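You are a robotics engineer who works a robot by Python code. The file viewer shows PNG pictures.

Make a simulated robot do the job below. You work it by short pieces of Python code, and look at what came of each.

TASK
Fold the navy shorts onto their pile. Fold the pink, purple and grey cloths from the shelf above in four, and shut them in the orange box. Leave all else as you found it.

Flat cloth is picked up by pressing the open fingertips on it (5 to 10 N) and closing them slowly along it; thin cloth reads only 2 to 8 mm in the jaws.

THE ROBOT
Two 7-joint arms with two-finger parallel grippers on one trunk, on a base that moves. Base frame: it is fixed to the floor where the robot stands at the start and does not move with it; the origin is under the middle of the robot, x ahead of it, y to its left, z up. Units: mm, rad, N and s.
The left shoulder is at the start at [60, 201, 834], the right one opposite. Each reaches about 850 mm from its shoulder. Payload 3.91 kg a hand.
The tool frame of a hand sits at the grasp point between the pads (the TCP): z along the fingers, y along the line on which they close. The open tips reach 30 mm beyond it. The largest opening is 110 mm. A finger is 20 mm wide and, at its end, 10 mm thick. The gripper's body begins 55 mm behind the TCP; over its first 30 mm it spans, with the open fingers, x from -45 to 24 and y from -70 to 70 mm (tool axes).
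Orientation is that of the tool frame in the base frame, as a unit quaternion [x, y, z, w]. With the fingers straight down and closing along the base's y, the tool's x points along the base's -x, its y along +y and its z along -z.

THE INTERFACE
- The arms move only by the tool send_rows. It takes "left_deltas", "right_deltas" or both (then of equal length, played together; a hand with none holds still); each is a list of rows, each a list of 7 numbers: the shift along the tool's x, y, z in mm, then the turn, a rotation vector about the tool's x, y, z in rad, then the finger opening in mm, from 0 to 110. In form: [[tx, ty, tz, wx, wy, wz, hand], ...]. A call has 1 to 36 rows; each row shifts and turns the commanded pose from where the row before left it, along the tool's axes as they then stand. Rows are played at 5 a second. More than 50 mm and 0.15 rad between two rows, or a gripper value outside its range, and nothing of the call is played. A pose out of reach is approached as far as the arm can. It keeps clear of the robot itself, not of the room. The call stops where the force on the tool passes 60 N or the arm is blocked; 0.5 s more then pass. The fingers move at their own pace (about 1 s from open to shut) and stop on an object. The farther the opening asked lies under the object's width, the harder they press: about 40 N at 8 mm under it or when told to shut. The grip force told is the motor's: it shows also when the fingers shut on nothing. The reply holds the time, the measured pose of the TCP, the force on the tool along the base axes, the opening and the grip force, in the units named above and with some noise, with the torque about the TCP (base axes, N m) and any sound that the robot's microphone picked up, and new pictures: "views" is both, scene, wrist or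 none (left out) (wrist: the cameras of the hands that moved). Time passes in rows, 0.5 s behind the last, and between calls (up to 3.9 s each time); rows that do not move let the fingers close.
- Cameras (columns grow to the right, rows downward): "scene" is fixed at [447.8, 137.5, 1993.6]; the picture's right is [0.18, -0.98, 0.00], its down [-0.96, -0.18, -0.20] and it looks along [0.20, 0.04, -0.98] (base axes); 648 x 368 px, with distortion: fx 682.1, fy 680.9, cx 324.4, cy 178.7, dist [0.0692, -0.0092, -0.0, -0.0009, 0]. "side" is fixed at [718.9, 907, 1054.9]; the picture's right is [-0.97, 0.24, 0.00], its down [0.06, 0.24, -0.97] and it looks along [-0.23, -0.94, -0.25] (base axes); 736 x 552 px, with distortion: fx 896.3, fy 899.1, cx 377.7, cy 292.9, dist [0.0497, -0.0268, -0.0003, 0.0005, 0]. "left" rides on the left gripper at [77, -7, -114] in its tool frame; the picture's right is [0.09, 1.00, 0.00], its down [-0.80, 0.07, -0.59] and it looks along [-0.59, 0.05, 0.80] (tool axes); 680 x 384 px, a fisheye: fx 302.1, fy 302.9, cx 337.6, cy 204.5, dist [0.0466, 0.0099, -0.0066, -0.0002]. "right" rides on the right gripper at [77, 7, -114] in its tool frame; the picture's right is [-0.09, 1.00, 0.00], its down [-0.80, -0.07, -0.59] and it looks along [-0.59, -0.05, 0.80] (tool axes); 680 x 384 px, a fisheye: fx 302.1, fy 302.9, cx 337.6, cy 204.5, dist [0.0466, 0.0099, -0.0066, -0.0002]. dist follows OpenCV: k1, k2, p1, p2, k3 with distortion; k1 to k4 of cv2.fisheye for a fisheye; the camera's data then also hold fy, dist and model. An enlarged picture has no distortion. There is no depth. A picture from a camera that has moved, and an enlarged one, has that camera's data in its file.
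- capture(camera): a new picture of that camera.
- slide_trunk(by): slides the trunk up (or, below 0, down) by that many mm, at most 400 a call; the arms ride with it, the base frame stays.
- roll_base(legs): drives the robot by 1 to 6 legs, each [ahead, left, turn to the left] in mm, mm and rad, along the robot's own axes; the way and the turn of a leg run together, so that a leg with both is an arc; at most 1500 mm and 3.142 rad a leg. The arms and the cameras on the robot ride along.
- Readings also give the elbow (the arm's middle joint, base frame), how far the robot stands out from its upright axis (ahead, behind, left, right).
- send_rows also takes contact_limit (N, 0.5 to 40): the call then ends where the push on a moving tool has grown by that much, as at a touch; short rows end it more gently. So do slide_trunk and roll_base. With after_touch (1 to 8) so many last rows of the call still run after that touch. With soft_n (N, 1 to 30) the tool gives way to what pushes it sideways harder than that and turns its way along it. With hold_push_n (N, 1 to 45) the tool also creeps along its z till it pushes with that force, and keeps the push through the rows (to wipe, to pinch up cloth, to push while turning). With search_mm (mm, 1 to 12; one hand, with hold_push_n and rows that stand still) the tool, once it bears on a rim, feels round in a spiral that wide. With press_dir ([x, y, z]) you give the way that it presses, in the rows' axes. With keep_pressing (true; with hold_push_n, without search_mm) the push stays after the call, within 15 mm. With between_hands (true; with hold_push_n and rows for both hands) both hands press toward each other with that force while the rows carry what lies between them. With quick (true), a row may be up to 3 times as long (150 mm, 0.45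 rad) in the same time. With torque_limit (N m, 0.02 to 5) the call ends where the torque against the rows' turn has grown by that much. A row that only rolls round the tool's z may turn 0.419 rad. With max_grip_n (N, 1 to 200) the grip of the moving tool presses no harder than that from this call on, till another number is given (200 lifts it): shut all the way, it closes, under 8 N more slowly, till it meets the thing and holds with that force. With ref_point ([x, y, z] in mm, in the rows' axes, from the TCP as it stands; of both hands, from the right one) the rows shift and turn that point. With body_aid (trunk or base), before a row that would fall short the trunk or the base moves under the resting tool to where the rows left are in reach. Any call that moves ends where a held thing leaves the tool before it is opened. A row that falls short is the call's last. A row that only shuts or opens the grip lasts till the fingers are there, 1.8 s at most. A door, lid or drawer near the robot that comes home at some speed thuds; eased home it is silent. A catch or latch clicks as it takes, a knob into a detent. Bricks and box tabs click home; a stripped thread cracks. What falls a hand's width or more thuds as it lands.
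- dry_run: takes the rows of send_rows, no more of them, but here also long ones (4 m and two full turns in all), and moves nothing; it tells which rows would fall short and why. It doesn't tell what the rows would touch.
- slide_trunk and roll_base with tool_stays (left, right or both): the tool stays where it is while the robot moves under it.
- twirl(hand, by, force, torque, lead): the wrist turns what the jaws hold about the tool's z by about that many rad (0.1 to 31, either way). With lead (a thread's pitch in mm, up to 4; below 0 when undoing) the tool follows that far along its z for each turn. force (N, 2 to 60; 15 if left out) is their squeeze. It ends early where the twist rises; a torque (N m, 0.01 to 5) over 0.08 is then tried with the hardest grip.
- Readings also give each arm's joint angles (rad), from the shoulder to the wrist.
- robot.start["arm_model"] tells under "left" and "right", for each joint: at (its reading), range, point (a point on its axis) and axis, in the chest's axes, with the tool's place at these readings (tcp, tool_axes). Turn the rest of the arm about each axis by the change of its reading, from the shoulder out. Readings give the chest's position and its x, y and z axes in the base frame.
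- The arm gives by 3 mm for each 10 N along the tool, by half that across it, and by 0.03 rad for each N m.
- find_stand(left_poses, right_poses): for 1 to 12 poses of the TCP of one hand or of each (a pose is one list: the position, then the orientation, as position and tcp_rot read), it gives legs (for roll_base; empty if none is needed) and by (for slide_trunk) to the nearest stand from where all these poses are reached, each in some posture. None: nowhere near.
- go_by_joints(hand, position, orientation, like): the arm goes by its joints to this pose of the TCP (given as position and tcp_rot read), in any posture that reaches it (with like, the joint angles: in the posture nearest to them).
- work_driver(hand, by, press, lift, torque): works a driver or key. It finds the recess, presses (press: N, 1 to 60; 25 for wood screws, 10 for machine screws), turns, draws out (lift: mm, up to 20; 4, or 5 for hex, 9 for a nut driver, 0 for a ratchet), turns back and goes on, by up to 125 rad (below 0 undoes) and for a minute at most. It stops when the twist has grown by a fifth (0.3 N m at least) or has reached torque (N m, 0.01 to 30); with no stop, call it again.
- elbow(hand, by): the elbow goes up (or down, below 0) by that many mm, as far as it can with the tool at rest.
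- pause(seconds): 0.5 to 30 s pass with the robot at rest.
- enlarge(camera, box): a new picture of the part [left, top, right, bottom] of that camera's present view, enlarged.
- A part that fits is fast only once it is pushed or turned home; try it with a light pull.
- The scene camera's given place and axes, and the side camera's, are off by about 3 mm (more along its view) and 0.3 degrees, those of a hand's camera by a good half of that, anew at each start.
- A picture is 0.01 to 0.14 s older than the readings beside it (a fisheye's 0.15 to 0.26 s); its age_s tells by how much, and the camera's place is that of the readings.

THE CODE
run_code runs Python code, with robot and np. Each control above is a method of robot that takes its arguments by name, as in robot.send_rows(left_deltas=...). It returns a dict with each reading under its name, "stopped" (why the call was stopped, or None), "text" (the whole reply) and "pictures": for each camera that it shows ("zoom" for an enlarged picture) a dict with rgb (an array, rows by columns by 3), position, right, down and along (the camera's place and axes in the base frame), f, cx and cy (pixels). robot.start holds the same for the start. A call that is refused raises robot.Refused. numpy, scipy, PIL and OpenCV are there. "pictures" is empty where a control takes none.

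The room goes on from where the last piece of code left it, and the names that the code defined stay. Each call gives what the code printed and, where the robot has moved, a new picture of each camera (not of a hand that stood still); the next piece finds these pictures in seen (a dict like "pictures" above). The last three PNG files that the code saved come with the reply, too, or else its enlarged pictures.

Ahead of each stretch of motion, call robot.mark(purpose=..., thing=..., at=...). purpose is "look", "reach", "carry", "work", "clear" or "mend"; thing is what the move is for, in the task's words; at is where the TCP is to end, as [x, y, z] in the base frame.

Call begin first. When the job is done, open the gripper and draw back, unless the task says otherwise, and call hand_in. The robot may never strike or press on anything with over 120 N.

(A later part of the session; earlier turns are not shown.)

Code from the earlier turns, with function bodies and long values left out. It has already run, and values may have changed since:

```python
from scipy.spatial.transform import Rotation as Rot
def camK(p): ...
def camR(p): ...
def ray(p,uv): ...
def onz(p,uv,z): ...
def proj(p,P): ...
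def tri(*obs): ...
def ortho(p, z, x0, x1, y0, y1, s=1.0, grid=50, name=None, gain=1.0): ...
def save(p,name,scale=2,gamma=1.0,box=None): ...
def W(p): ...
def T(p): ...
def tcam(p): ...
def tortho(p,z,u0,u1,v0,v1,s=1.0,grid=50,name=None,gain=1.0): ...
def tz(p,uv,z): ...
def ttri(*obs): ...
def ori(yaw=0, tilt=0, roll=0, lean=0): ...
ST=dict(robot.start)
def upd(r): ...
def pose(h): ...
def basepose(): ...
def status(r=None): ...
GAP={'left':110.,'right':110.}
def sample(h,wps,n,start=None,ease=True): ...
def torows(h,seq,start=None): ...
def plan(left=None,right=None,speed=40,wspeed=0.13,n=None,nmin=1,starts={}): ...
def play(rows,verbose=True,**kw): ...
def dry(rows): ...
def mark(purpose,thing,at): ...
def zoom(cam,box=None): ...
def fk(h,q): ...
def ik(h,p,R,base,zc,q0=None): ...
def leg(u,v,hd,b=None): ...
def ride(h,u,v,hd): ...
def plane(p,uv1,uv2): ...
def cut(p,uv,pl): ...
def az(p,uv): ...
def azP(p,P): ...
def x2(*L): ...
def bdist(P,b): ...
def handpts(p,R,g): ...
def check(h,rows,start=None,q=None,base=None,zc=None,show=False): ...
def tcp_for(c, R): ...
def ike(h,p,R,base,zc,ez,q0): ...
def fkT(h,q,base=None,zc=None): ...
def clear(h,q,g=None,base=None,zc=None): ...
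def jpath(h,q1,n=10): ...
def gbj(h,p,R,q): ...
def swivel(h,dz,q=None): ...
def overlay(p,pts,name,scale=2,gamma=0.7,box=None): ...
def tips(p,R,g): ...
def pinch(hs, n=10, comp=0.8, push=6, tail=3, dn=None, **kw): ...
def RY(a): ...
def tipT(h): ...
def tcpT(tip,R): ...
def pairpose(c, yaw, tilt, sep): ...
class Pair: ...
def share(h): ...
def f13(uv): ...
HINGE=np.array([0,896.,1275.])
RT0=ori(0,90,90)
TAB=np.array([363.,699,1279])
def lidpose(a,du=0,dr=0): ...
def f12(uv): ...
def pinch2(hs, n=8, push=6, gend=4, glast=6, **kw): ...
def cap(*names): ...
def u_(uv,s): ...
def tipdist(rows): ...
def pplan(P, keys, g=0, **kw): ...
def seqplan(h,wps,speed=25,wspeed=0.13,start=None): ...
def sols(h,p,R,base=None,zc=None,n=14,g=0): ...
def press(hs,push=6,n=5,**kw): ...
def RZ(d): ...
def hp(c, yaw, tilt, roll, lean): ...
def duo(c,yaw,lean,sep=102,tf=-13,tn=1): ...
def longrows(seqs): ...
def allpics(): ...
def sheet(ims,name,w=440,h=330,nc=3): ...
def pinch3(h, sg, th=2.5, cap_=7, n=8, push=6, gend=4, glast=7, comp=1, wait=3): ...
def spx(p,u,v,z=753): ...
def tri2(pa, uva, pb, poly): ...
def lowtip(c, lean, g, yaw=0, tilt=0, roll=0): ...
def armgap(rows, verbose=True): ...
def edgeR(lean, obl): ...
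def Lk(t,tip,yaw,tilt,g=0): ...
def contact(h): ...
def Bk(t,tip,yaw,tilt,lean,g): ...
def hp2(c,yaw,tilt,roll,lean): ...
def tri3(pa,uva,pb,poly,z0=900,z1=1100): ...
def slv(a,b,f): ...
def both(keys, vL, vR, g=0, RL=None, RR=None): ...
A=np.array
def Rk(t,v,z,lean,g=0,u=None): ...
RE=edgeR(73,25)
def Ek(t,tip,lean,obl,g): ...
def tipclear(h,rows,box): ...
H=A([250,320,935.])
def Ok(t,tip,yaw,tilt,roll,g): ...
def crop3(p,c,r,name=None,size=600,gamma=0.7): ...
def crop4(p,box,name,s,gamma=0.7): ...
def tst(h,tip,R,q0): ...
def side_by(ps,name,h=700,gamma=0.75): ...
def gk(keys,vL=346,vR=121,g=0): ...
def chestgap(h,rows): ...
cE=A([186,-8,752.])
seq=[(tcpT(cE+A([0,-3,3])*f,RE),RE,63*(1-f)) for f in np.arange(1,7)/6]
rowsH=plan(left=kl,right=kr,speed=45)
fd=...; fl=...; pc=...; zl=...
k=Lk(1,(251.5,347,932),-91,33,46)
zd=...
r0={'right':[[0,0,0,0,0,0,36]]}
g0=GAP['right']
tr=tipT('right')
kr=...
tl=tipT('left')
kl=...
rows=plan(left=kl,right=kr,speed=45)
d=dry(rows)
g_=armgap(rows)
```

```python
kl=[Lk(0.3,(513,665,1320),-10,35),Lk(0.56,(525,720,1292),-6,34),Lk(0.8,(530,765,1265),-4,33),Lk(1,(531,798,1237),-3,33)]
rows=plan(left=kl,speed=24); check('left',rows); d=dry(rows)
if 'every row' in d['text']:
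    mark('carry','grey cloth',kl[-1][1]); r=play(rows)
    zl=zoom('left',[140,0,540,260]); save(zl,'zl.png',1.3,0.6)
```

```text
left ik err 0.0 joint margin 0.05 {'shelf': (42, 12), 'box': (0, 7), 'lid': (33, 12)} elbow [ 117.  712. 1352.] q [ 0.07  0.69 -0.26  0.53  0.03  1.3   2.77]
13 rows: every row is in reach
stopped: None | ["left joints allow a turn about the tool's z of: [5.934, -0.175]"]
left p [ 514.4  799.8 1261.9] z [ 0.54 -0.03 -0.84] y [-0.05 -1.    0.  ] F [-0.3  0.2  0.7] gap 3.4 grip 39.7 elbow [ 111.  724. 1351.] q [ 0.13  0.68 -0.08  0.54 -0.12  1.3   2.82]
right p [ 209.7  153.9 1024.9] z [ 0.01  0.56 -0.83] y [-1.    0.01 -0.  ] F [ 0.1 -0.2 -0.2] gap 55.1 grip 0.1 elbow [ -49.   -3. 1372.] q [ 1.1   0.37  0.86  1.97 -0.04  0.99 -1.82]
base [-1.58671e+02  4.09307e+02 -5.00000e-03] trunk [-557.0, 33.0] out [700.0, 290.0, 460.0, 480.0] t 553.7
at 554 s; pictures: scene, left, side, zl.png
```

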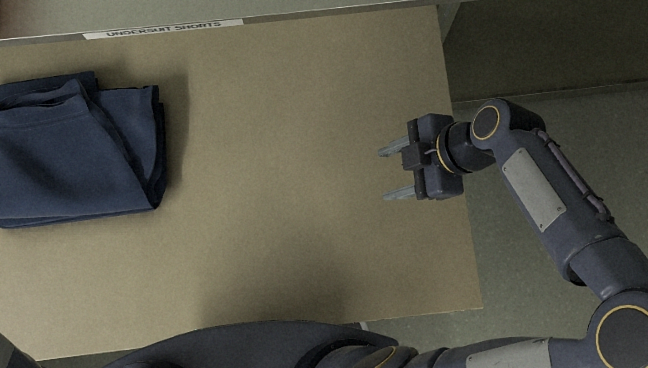

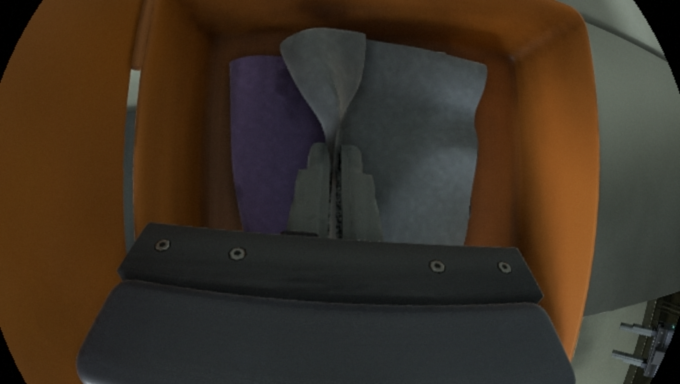

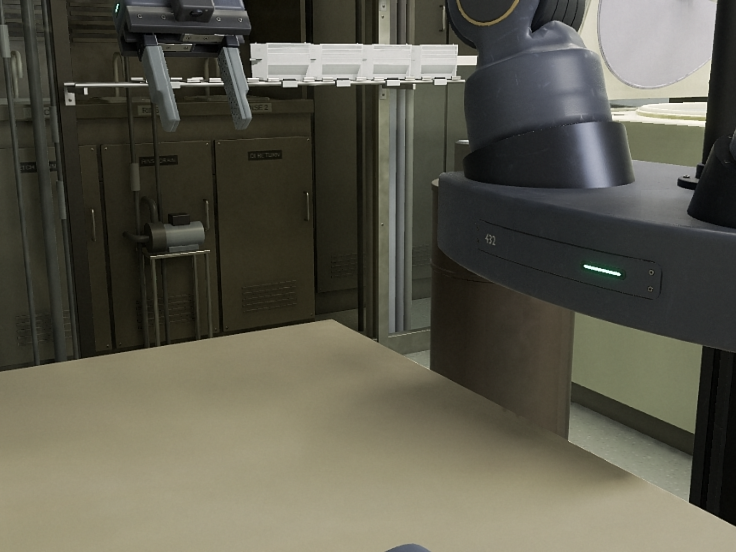

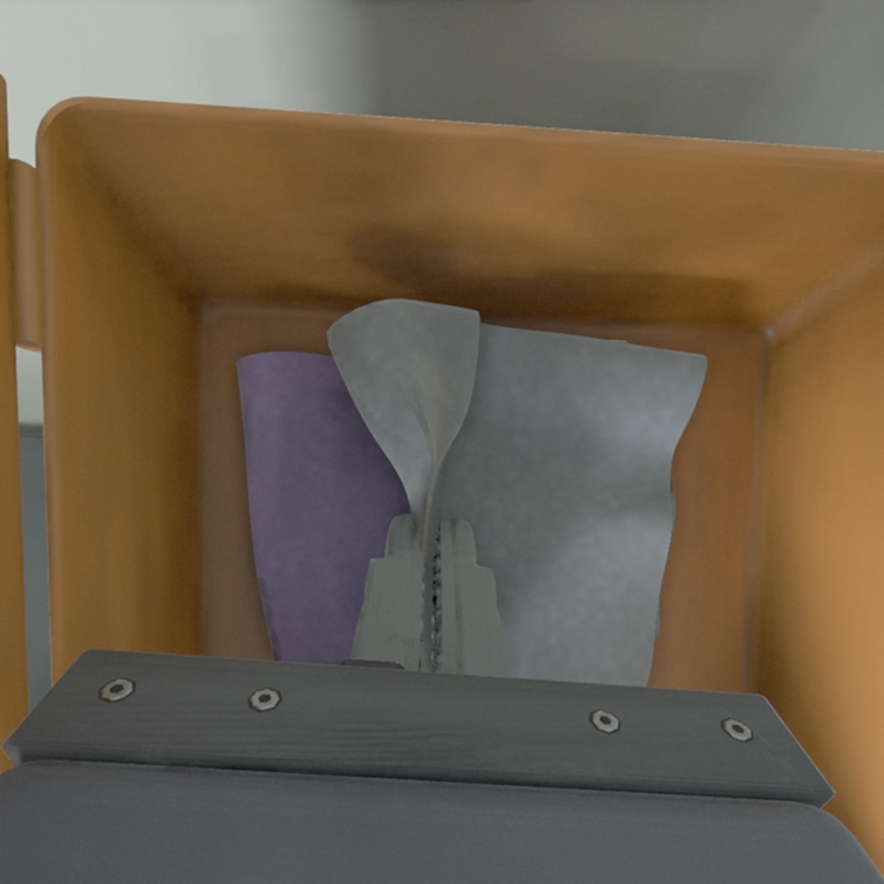

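```python
r0={'left':[[0,0,0,0,0,0,18]]}
g0=GAP['left']; GAP['left']=18
kl=[Bk(0.22,(531,817,1237),-3,33,8,18),Bk(0.40,(531,831,1246),-3,33,13,18),Bk(0.7,(522,818,1290),-4,35,8,18),Bk(1,(490,780,1332),-7,38,0,18)]
rows=plan(left=kl,speed=20); check('left',rows); d=dry(rows); GAP['left']=g0
if 'every row' in d['text']:
    mark('clear','grey cloth',kl[-1][1]); play({'left':r0['left']+rows['left']})
    ZB7=zoom('left',[170,30,470,260]); save(ZB7,'zl.png',1.4,0.6); PL7=cap('left')['left']
```

```text
left ik err 0.0 joint margin 0.19 {'shelf': (39, 2), 'box': (0, 0), 'lid': (15, 5)} elbow [  77.  720. 1379.] q [ 0.07  0.55 -0.05  0.5  -0.11  1.41  2.78]
13 rows: every row is in reach
stopped: None | ["left joints allow a turn about the tool's z of: [5.934, -0.175]"]
left p [ 471.5  781.7 1355.9] z [ 0.61 -0.07 -0.79] y [-0.13 -0.99 -0.  ] F [-0.2  0.4  0.1] gap 18.4 grip 0.1 elbow [  75.  719. 1381.] q [ 0.07  0.54 -0.07  0.5  -0.1   1.41  2.77]
right p [ 209.7  153.9 1024.9] z [ 0.01  0.56 -0.83] y [-1.    0.01 -0.  ] F [-0.  -0.5 -0.3] gap 55.1 grip 0.1 elbow [ -48.   -3. 1372.] q [ 1.1   0.37  0.86  1.97 -0.04  0.99 -1.82]
base [-1.58671e+02  4.09307e+02 -5.00000e-03] trunk [-557.0, 33.0] out [660.0, 290.0, 440.0, 480.0] t 557.6
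at 558 s; pictures: scene, left, side, zl.png
```

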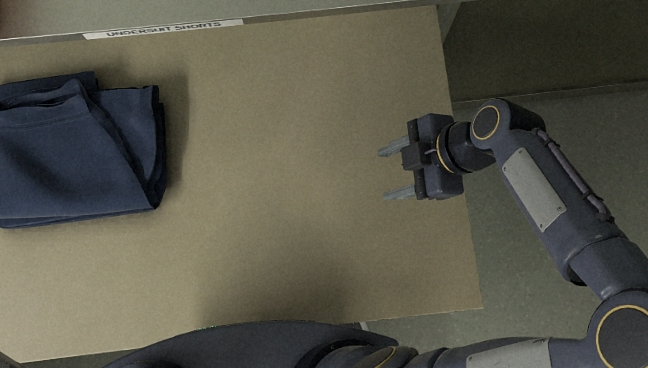

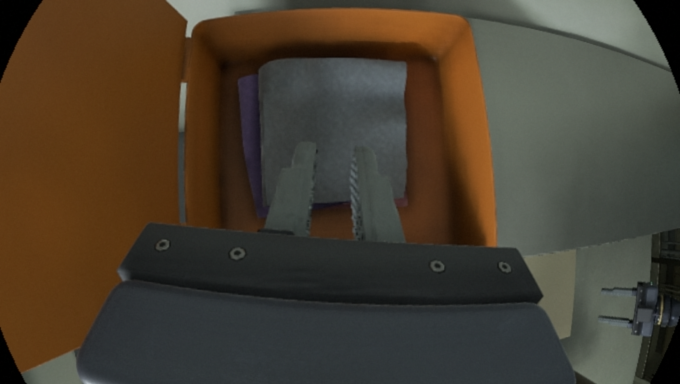

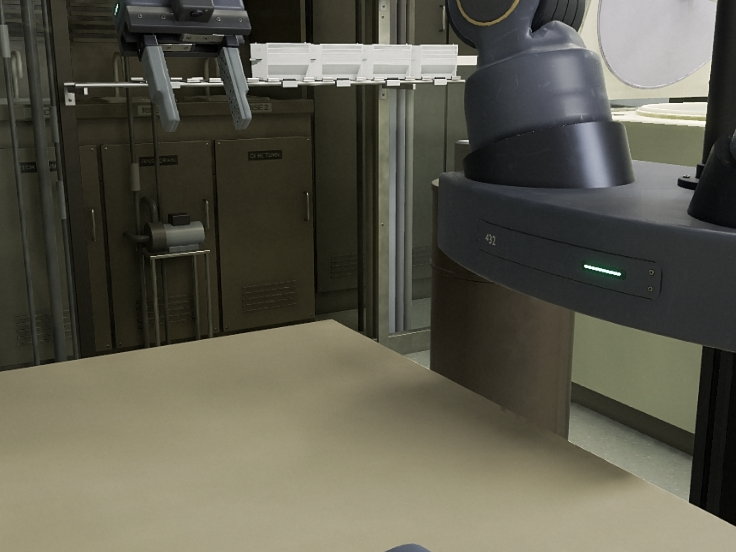

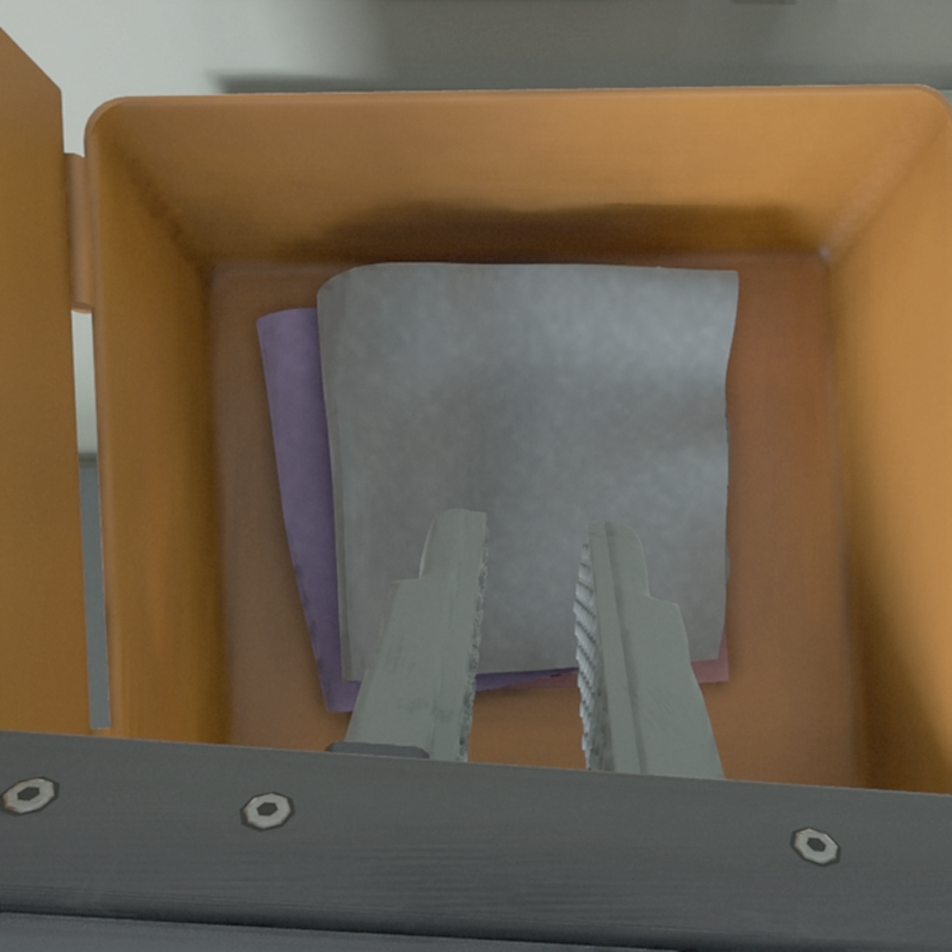

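```python
print(HINGE,TAB,RT0.as_matrix().round(2))
print('grey corner',ttri((zl,A([705,356])/1.3),(ZB7,A([738,271])/1.4)))
print('rim far corners',tz(ZB7,A([(100,105),(935,92)])/1.4,1273).tolist())
FL=Rot.from_euler('z',180,degrees=True)
for name,F in(('as opened',Rot.identity()),('flipped',FL)):
    p,R=lidpose(101,du=-46); print(name,p.round(),(R*F).as_matrix().round(2).tolist(),'turn from now',np.degrees((pose('left')[1].inv()*R*F).magnitude()).round())
    q=A(ST['left_joint angles'])
    for a,du in((101,-46),(101,-1),(75,-1),(50,-1),(25,-1),(0,-1),(0,-60)):
        p,R=lidpose(a,du=du); q=tst('left',tuple((p+(R*F).apply([0,0,30])).round().tolist()),R*F,q)
```

```text
[   0.  896. 1275.] [ 363.  699. 1279.] [[ 0.  0.  1.]
 [ 1.  0.  0.]
 [-0.  1. -0.]]
grey corner (array([ 607.7,  696.7, 1211.5]), [2.2, 2.2])
rim far corners [[629.2, 891.0, 1273.0], [628.3, 655.4, 1273.0]]
as opened [ 317.  938. 1468.] [[-0.0, 0.0, 1.0], [-0.19, 0.98, -0.0], [-0.98, -0.19, 0.0]] turn from now 167.0
left (347.0, 938.0, 1468.0) err 0.0 m 1.22 [ 0.26 -0.04 -0.44  1.25  1.17  0.77 -1.21] [-111.  723. 1431.]
left (392.0, 938.0, 1468.0) err 0.0 m 1.11 [ 0.25  0.08 -0.43  1.14  1.19  0.74 -1.18] [ -73.  731. 1427.]
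left (392.0, 849.0, 1466.0) err 0.0 m 1.25 [ 0.11 -0.08 -0.25  1.4   0.97  0.43 -1.56] [-126.  723. 1430.]
left (392.0, 772.0, 1428.0) err 0.0 m 0.93 [-0.25 -0.17 -0.35  1.67  0.97  0.11 -2.08] [-153.  737. 1421.]
left (392.0, 719.0, 1362.0) err 0.0 m 0.73 [-0.76 -0.2  -0.7   1.92  0.34 -0.22 -1.95] [-148.  768. 1408.]
left (392.0, 699.0, 1279.0) err 0.0 m 0.53 [-0.75 -0.07 -0.83  2.12 -0.14 -0.51 -1.85] [-116.  741. 1424.]
left (333.0, 699.0, 1279.0) err 0.0 m 0.37 [-0.57 -0.3  -0.58  2.28  0.04 -0.46 -2.11] [-181.  771. 1398.]
flipped [ 317.  938. 1468.] [[0.0, -0.0, 1.0], [0.19, -0.98, -0.0], [0.98, 0.19, 0.0]] turn from now 54.0
left (347.0, 938.0, 1468.0) err 0.0 m 1.07 [ 0.3  -0.04 -0.4   1.25  1.17  0.78  1.93] [-110.  722. 1431.]
left (392.0, 938.0, 1468.0) err 0.0 m 1.04 [ 0.29  0.08 -0.39  1.14  1.18  0.74  1.96] [ -74.  732. 1427.]
left (392.0, 849.0, 1466.0) err 0.0 m 1.25 [ 0.15 -0.08 -0.21  1.4   0.98  0.44  1.58] [-126.  722. 1431.]
left (392.0, 772.0, 1428.0) err 0.0 m 0.98 [-0.2  -0.16 -0.31  1.67  1.02  0.12  1.02] [-153.  735. 1422.]
left (392.0, 719.0, 1362.0) err 0.0 m 0.73 [-0.77 -0.2  -0.71  1.92  0.35 -0.22  1.18] [-148.  768. 1407.]
left (392.0, 699.0, 1279.0) err 0.0 m 0.53 [-0.76 -0.07 -0.83  2.12 -0.14 -0.5   1.29] [-116.  741. 1424.]
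left (333.0, 699.0, 1279.0) err 0.0 m 0.37 [-0.58 -0.3  -0.58  2.28  0.04 -0.46  1.02] [-181.  772. 1398.]
at 558 s; pictures: none, as the robot has not moved
```

```python
def lp(a,du=-1,dr=0): p,R=lidpose(a,du=du,dr=dr); return p,R*FL
kl=[Lk(0.33,(425,800,1402),-4,55,18),Lk(0.7,(352,868,1455),0,78,18),(1,*lp(101,-48),18)]
rows=plan(left=kl,speed=35); check('left',rows); d=dry(rows)
seq=[(*lp(101),18)]+[(*lp(a),18) for a in np.arange(94,-1,-7.2)]+[(*lp(0),18),(*lp(0,-50),18)]
d2=dry({'left':rows['left']+torows('left',seq,start=lp(101,-48))})
if 'every row' in d['text'] and 'every row' in d2['text']:
    mark('reach','orange box lid',kl[-1][1]); r=play(rows)
    zl=zoom('left',[230,40,450,240]); save(zl,'zl.png',1.3,0.7)
```

```text
left ik err 0.0 joint margin 0.22 {'box': (54, 0), 'lid': (21, 7)} elbow [-114.  723. 1431.] q [ 0.18 -0.05 -0.52  1.26  1.16  0.77  1.93]
12 rows: every row is in reach
29 rows: every row is in reach
stopped: None | ["left joints allow a turn about the tool's z of: [4.887, -1.047]"]
left p [ 314.6  936.3 1465.9] z [ 1. -0.  0.] y [-0.   -0.98  0.19] F [-0.2  0.3  0.2] gap 18.4 grip 0.0 elbow [-116.  722. 1431.] q [ 0.19 -0.05 -0.51  1.27  1.17  0.77  1.92]
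right p [ 209.1  154.2 1025.1] z [ 0.01  0.56 -0.83] y [-1.    0.01 -0.  ] F [ 0.1 -0.3 -0.5] gap 55.1 grip 0.0 elbow [ -48.   -3. 1372.] q [ 1.1   0.37  0.86  1.97 -0.04  0.99 -1.82]
base [-1.58671e+02  4.09307e+02 -5.00000e-03] trunk [-557.0, 33.0] out [500.0, 290.0, 590.0, 480.0] t 561.2
at 561 s; pictures: scene, left, side, zl.png
```

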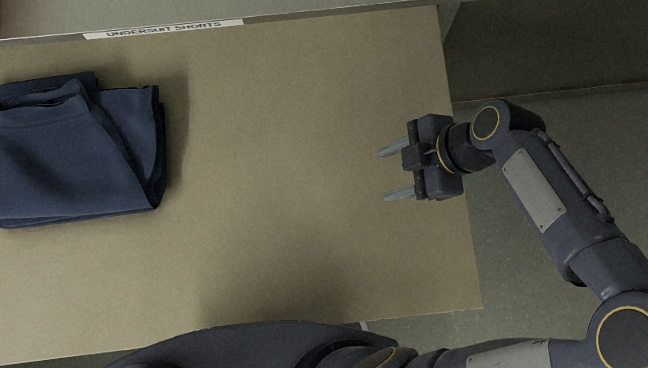

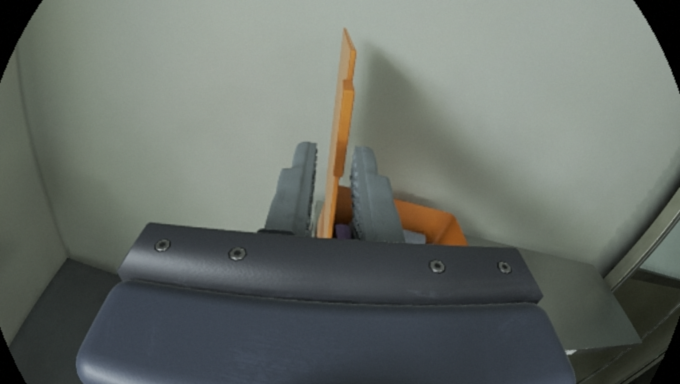

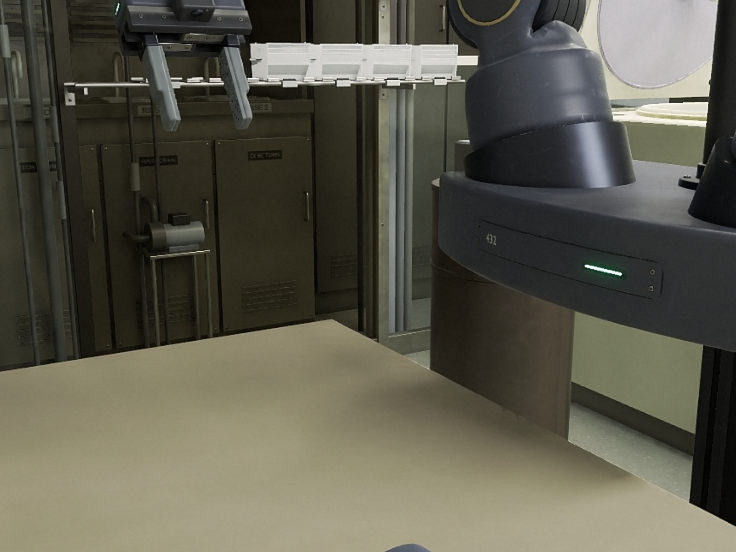

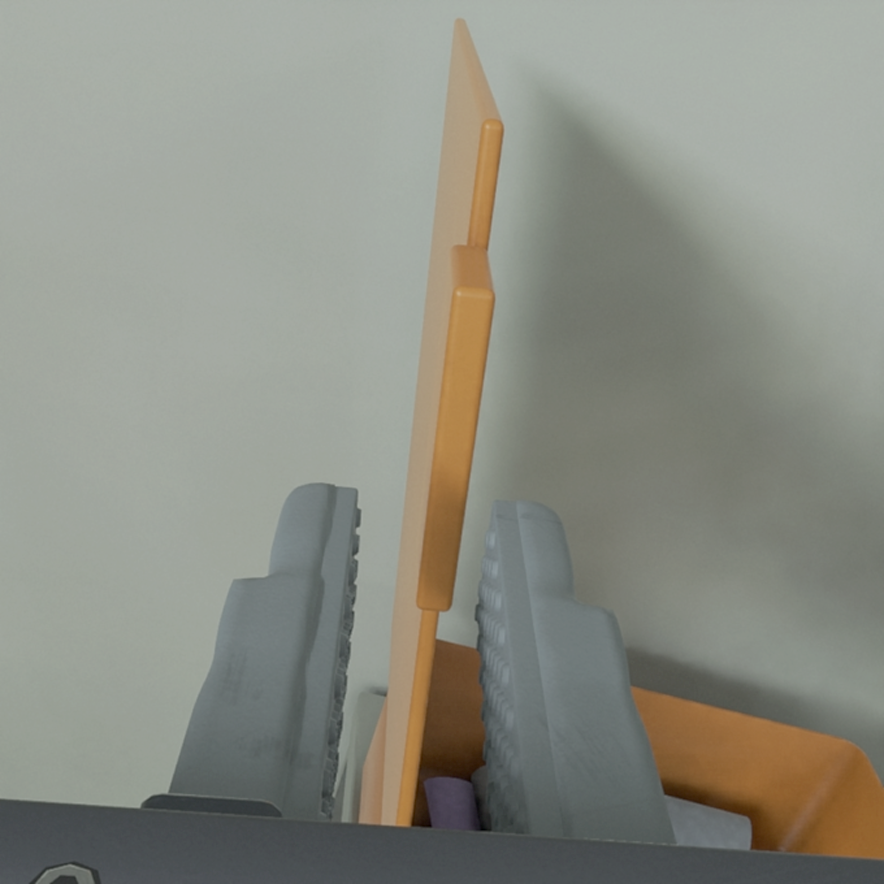

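```python
x=cut(zl,A([(457,294),(494,294),(417,607),(451,609)])/1.3,(A([1,0,0.]),376)); p,R=lp(101); print(x.tolist(), R.inv().apply(x-p).round(1).tolist())
print('grey far right corner',ttri((zl,A([751,818])/1.3),(ZB7,A([738,271])/1.4)))
print('grey far crease top',tri3(zl,A([478,768])/1.3,ZB7,A([(318,295),(335,272),(375,263),(430,262)])/1.4))
print('purple far left',ttri((zl,A([423,780])/1.3),(ZB7,A([257,320])/1.4)))
```

```text
[[376.0, 941.0, 1495.0], [376.0, 936.0, 1497.0], [376.0, 932.0, 1437.0], [376.0, 925.0, 1438.0]] [[27.5, 1.8, 14.0], [28.6, 7.1, 14.0], [-31.1, -0.4, 14.0], [-31.5, 6.6, 14.0]]
grey far right corner (array([ 597.1,  703.9, 1236. ]), [0.2, 0.2])
grey far crease top [ 598.6  844.5 1227.6]
purple far left (array([ 597.2,  868.7, 1214.1]), [0.7, 0.7])
at 561 s; pictures: none, as the robot has not moved
```

```python
rows=plan(left=[(0.5,*lp(100,-24),18),(1,*lp(100,-1),18)],speed=18); rows['left']+=[[0,0,0,0,0,0,13]]
angs=[98,93.5,87.5,81,74,67,60,53,46,39,32,25.5,19.5,14,9.5,6,3.5,1.7,0.4,-0.3]
r2={'left':torows('left',[(*lp(a),13) for a in angs],start=lp(100,-1))}
d=dry({'left':rows['left']+r2['left']})
if 'every row' in d['text']:
    mark('reach','orange box lid',lp(100)[0]); r=play(rows)
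    if not r['stopped'] and np.linalg.norm(ST['left_ft_force'])<4:
        mark('work','orange box lid',lp(0)[0]); r=play(r2); print(r['text'])
        zl=zoom('left',[200,20,480,240]); save(zl,'zl.png',1.2,0.7)
```

```text
24 rows: every row is in reach
stopped: None | ["left joints allow a turn about the tool's z of: [4.887, -1.047]"]
left p [ 361.1  935.6 1469.4] z [1. 0. 0.] y [ 0.   -0.98  0.18] F [-0.1  0.2 -0.1] gap 13.3 grip 0.0 elbow [ -76.  729. 1428.] q [ 0.18  0.06 -0.5   1.15  1.18  0.74  1.95]
right p [ 209.   154.2 1025.1] z [ 0.01  0.56 -0.83] y [-1.    0.01 -0.  ] F [ 0.1 -0.4 -0.3] gap 55.1 grip 0.0 elbow [ -48.   -3. 1372.] q [ 1.1   0.37  0.86  1.97 -0.04  0.99 -1.82]
base [-1.58671e+02  4.09307e+02 -5.00000e-03] trunk [-557.0, 33.0] out [550.0, 290.0, 590.0, 480.0] t 563.3
stopped: None | ["left joints allow a turn about the tool's z of: [4.363, -3.84]", 'heard: click']
left p [ 361.9  700.5 1279.2] z [1. 0. 0.] y [ 0.  0. -1.] F [-0.2  0.3  0.3] gap 13.3 grip 0.0 elbow [-119.  791. 1398.] q [-1.29 -0.23 -1.25  2.13  0.11 -0.5   0.91]
right p [ 209.2  154.1 1025. ] z [ 0.01  0.56 -0.83] y [-1.    0.01 -0.  ] F [ 0.2 -0.2 -0.4] gap 55.1 grip 0.1 elbow [ -48.   -3. 1372.] q [ 1.1   0.37  0.86  1.97 -0.05  0.99 -1.82]
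base [-1.58671e+02  4.09307e+02 -5.00000e-03] trunk [-557.0, 33.0] out [550.0, 290.0, 460.0, 480.0] t 567.7
clock: 567.7
left_position: [664.8, 639.3, 1279.2]
left_tcp_rot: [-0.568, 0.421, -0.42, 0.569]
left_ft_force: [-0.3, 0.2, 0.3]
left_moment: [0.01, 0.04, -0.03]
left_finger_gap: 13.3
left_finger_force: 0.0
left_joint angles: [-1.288, -0.227, -1.25, 2.126, 0.112, -0.501, 0.908]
left_elbow: [178.0, 587.0, 1398.0]
right_position: [676.7, 72.0, 1025.0]
right_tcp_rot: [0.766, -0.572, -0.234, -0.177]
right_ft_force: [0.2, -0.1, -0.4]
right_moment: [0.05, 0.04, 0.01]
right_finger_gap: 55.1
right_finger_force: 0.1
right_joint angles: [1.098, 0.37, 0.855, 1.969, -0.047, 0.986, -1.815]
right_elbow: [476.0, -152.9, 1372.0]
left joints allow a turn about the tool's z of: [4.363, -3.84]
trunk travel left (down, up): [-557.0, 33.0]
robot x, y, heading: [250.7, 209.9, 0.289]
stands out: [550.0, 290.0, 460.0, 480.0]
chest position: [250.5, 209.5, 1112.8]
chest axes: [[0.9593, 0.2823, -0.0012], [-0.2823, 0.9593, 0.0001], [0.0011, 0.0002, 1.0]]
heard: click
at 568 s; pictures: scene, left, side, zl.png
```

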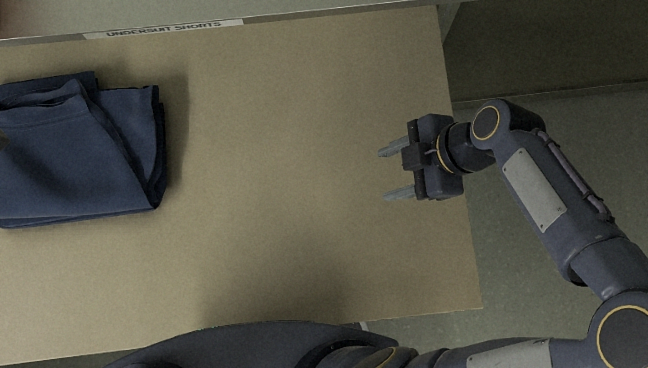

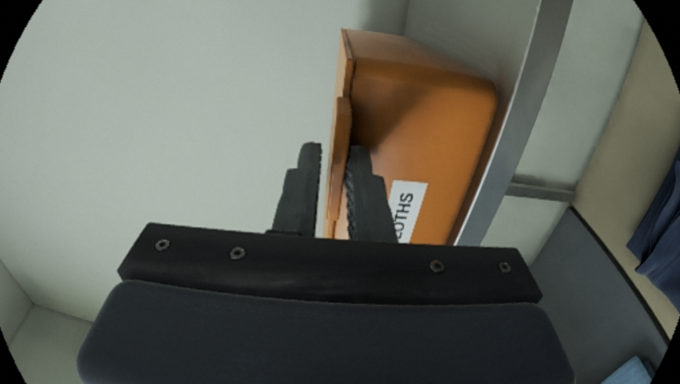

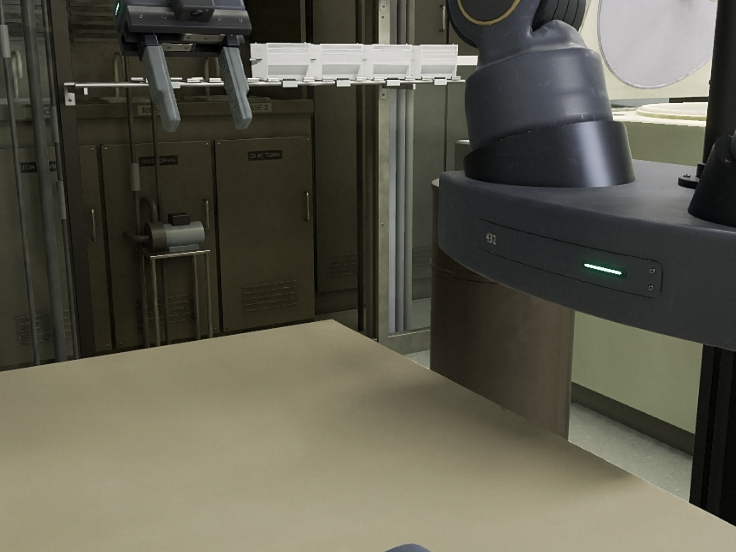

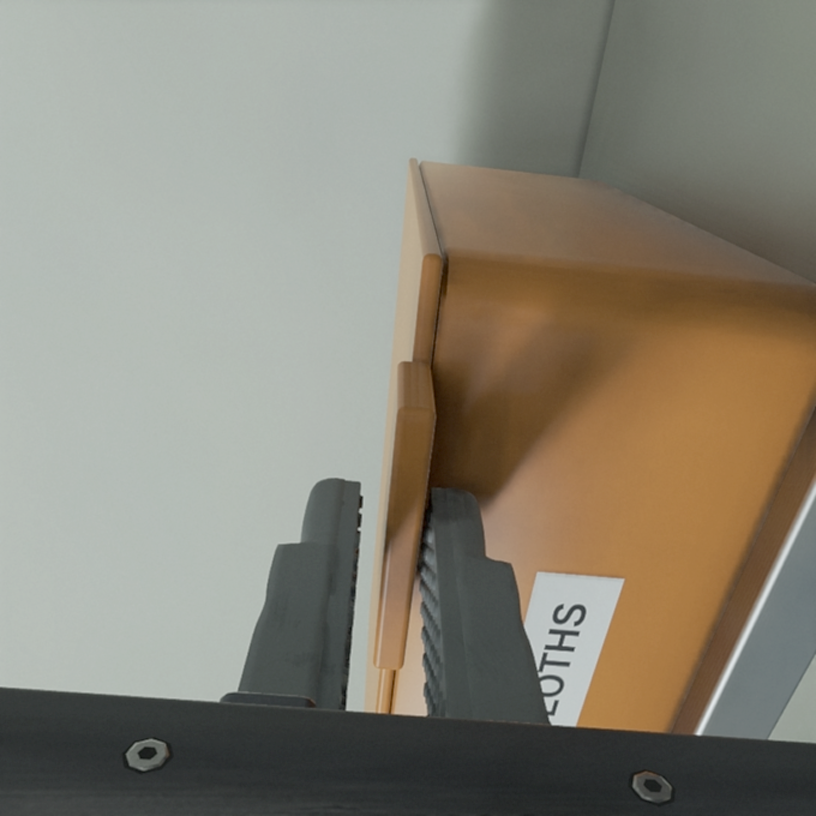

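```python
p,R=pose('left')
kl=[(0.4,p+[-36,0,0],R,30),(1,p+[-85,-5,15],R,60)]
rows=plan(left=kl,speed=22); check('left',rows); d=dry(rows)
if 'every row' in d['text']:
    mark('clear','orange box lid',kl[-1][1]); r=play(rows)
    zl=zoom('left',[200,20,560,250]); save(zl,'zl.png',1.2,0.7)
    zs=zoom('scene',[0,40,240,260]); zr=zoom('right',[180,100,420,240]); fs,fr=side_by([zs,zr],'a.png',620,0.6)
    print(list(robot.start['pictures'].keys())); sheet({'start scene':robot.start['pictures']['scene'],'now':cap('scene')['scene'],'start side':robot.start['pictures']['side'],'now side':cap('side')['side']},'cmp.png',w=660,h=420,nc=2)
```

```text
left ik err 0.0 joint margin 0.34 {'shelf': (70, 0), 'box': (20, 0)} elbow [-210.  812. 1361.] q [-0.75 -0.47 -0.6   2.31  0.49 -0.45  0.51]
5 rows: every row is in reach
stopped: None | ["left joints allow a turn about the tool's z of: [6.283, -3.84]"]
left p [ 277.   695.2 1293.7] z [1. 0. 0.] y [ 0.  0. -1.] F [-0.2  0.4  0.1] gap 60.2 grip 0.1 elbow [-211.  811. 1361.] q [-0.74 -0.47 -0.59  2.32  0.47 -0.45  0.53]
right p [ 208.9  154.1 1025.1] z [ 0.01  0.56 -0.83] y [-1.    0.01 -0.  ] F [-0.1 -0.2 -0.2] gap 55.1 grip 0.1 elbow [ -48.   -3. 1372.] q [ 1.1   0.37  0.86  1.97 -0.05  0.99 -1.82]
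base [-1.58671e+02  4.09307e+02 -5.00000e-03] trunk [-557.0, 33.0] out [460.0, 290.0, 480.0, 480.0] t 569.3
a.png [(0, 1.6666666666666667), (1080, 0.9117647058823529)]
['scene', 'right', 'left', 'side']
at 569 s; pictures: scene, left, side, zl.png, a.png, cmp.png
```

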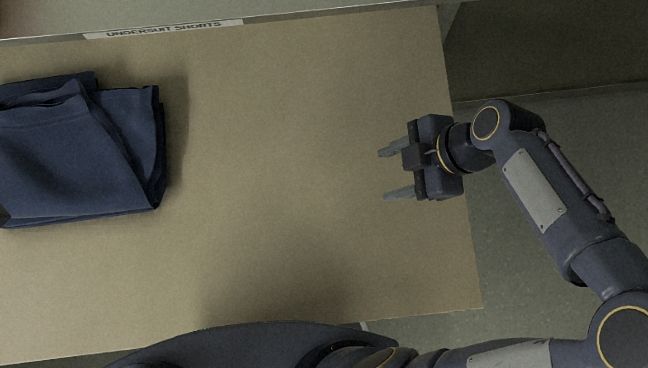

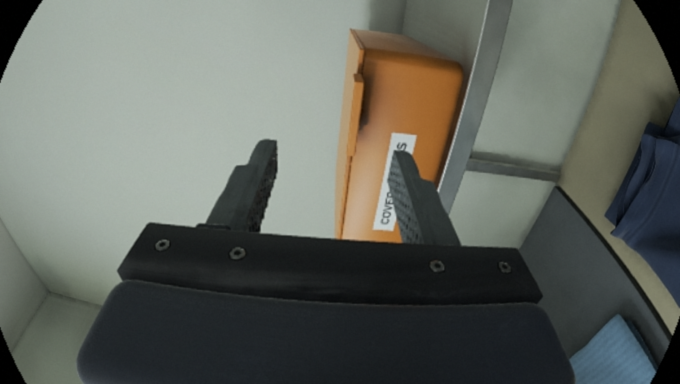

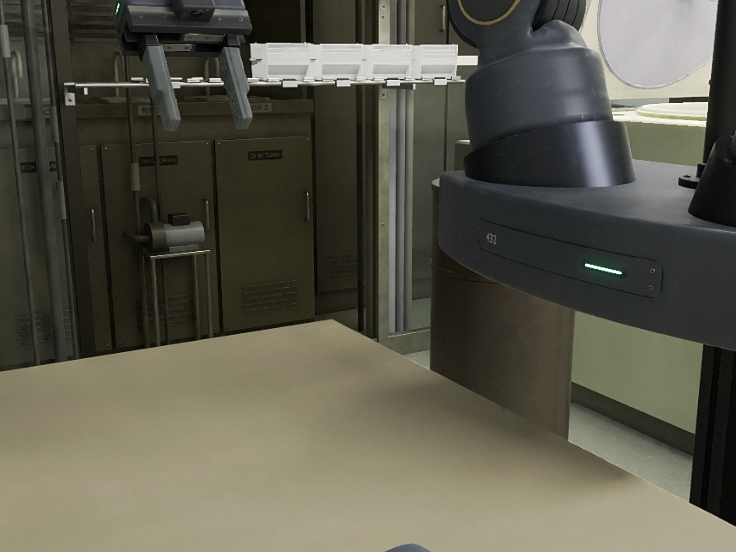

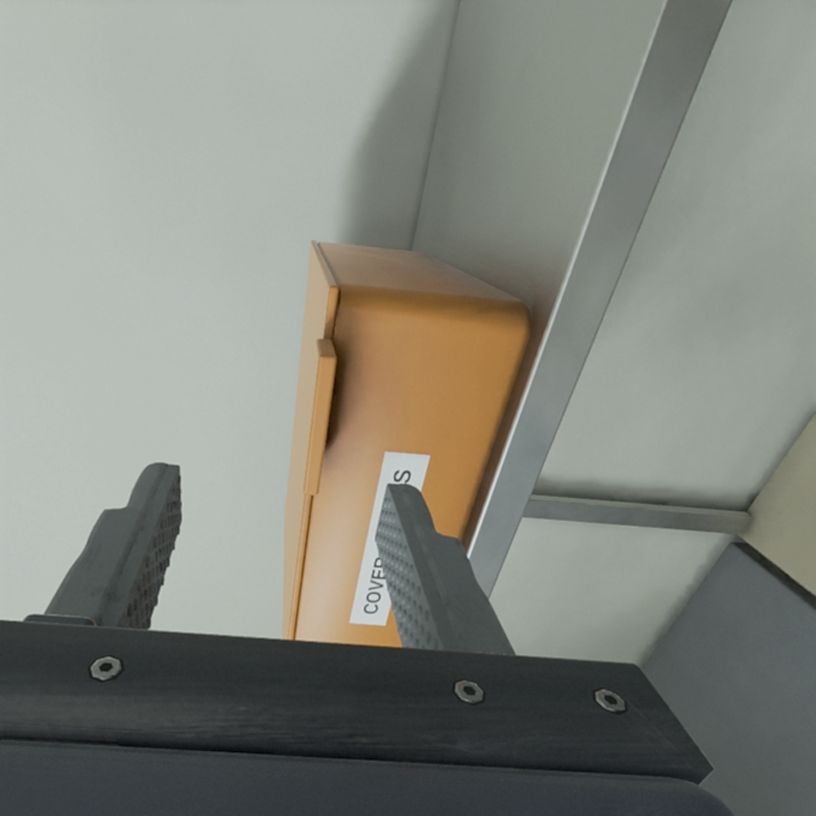

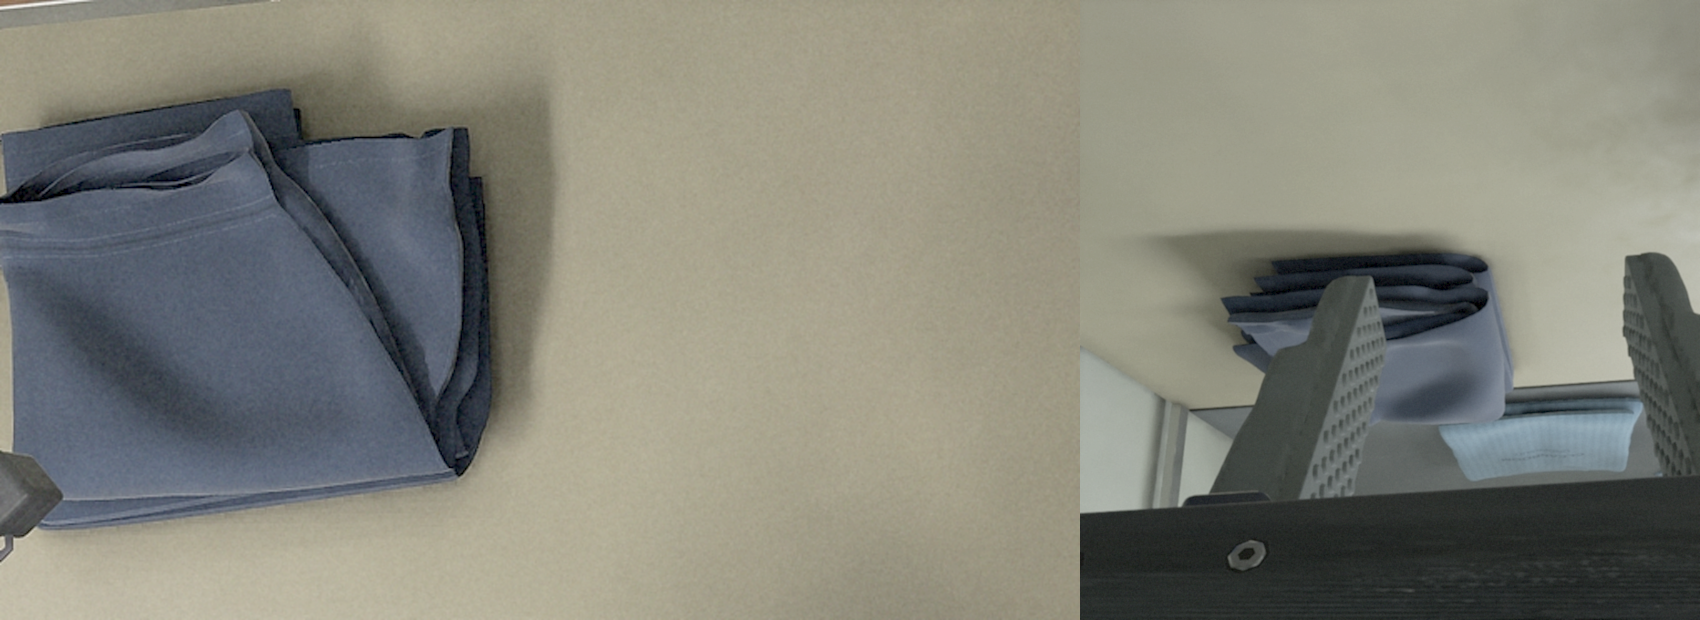

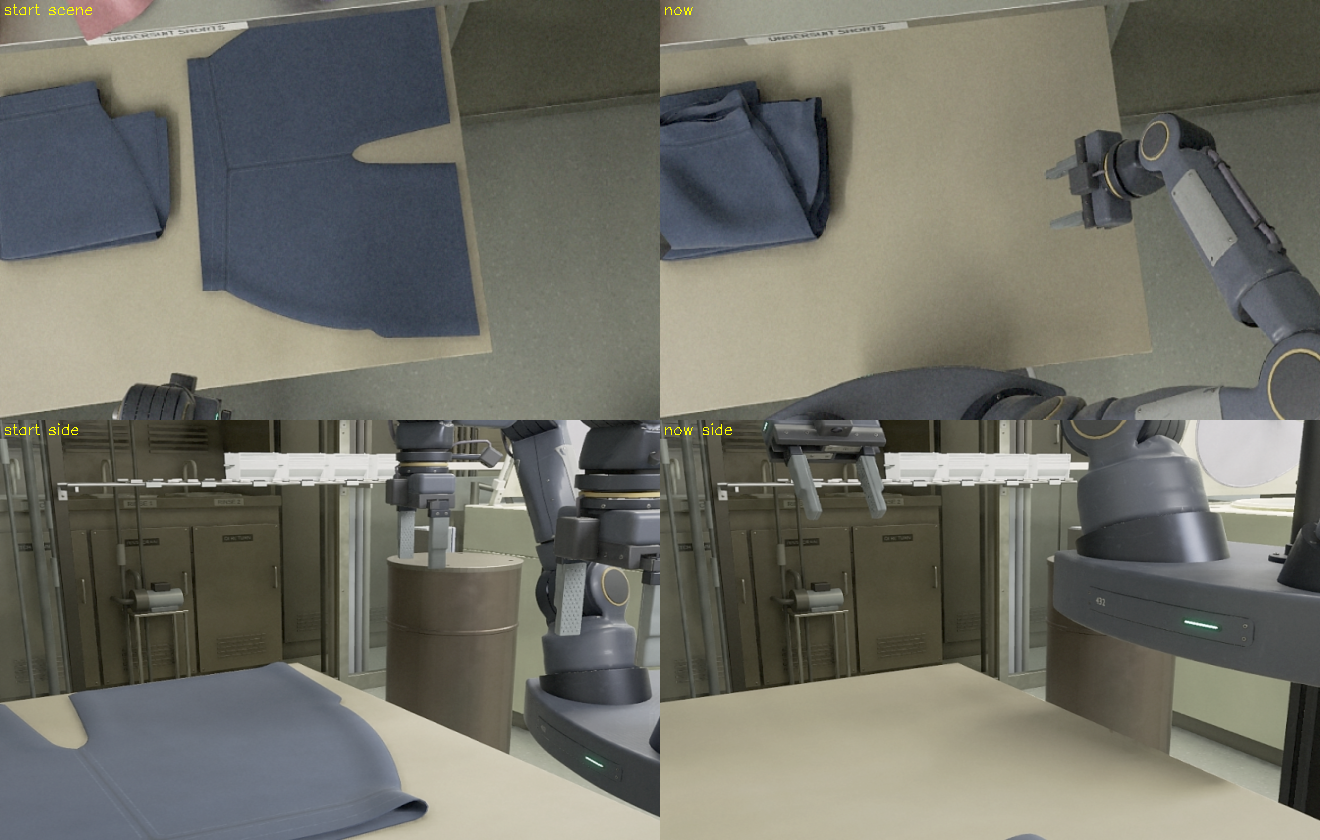

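Request:
hand_in()

```text
Handed in.
```

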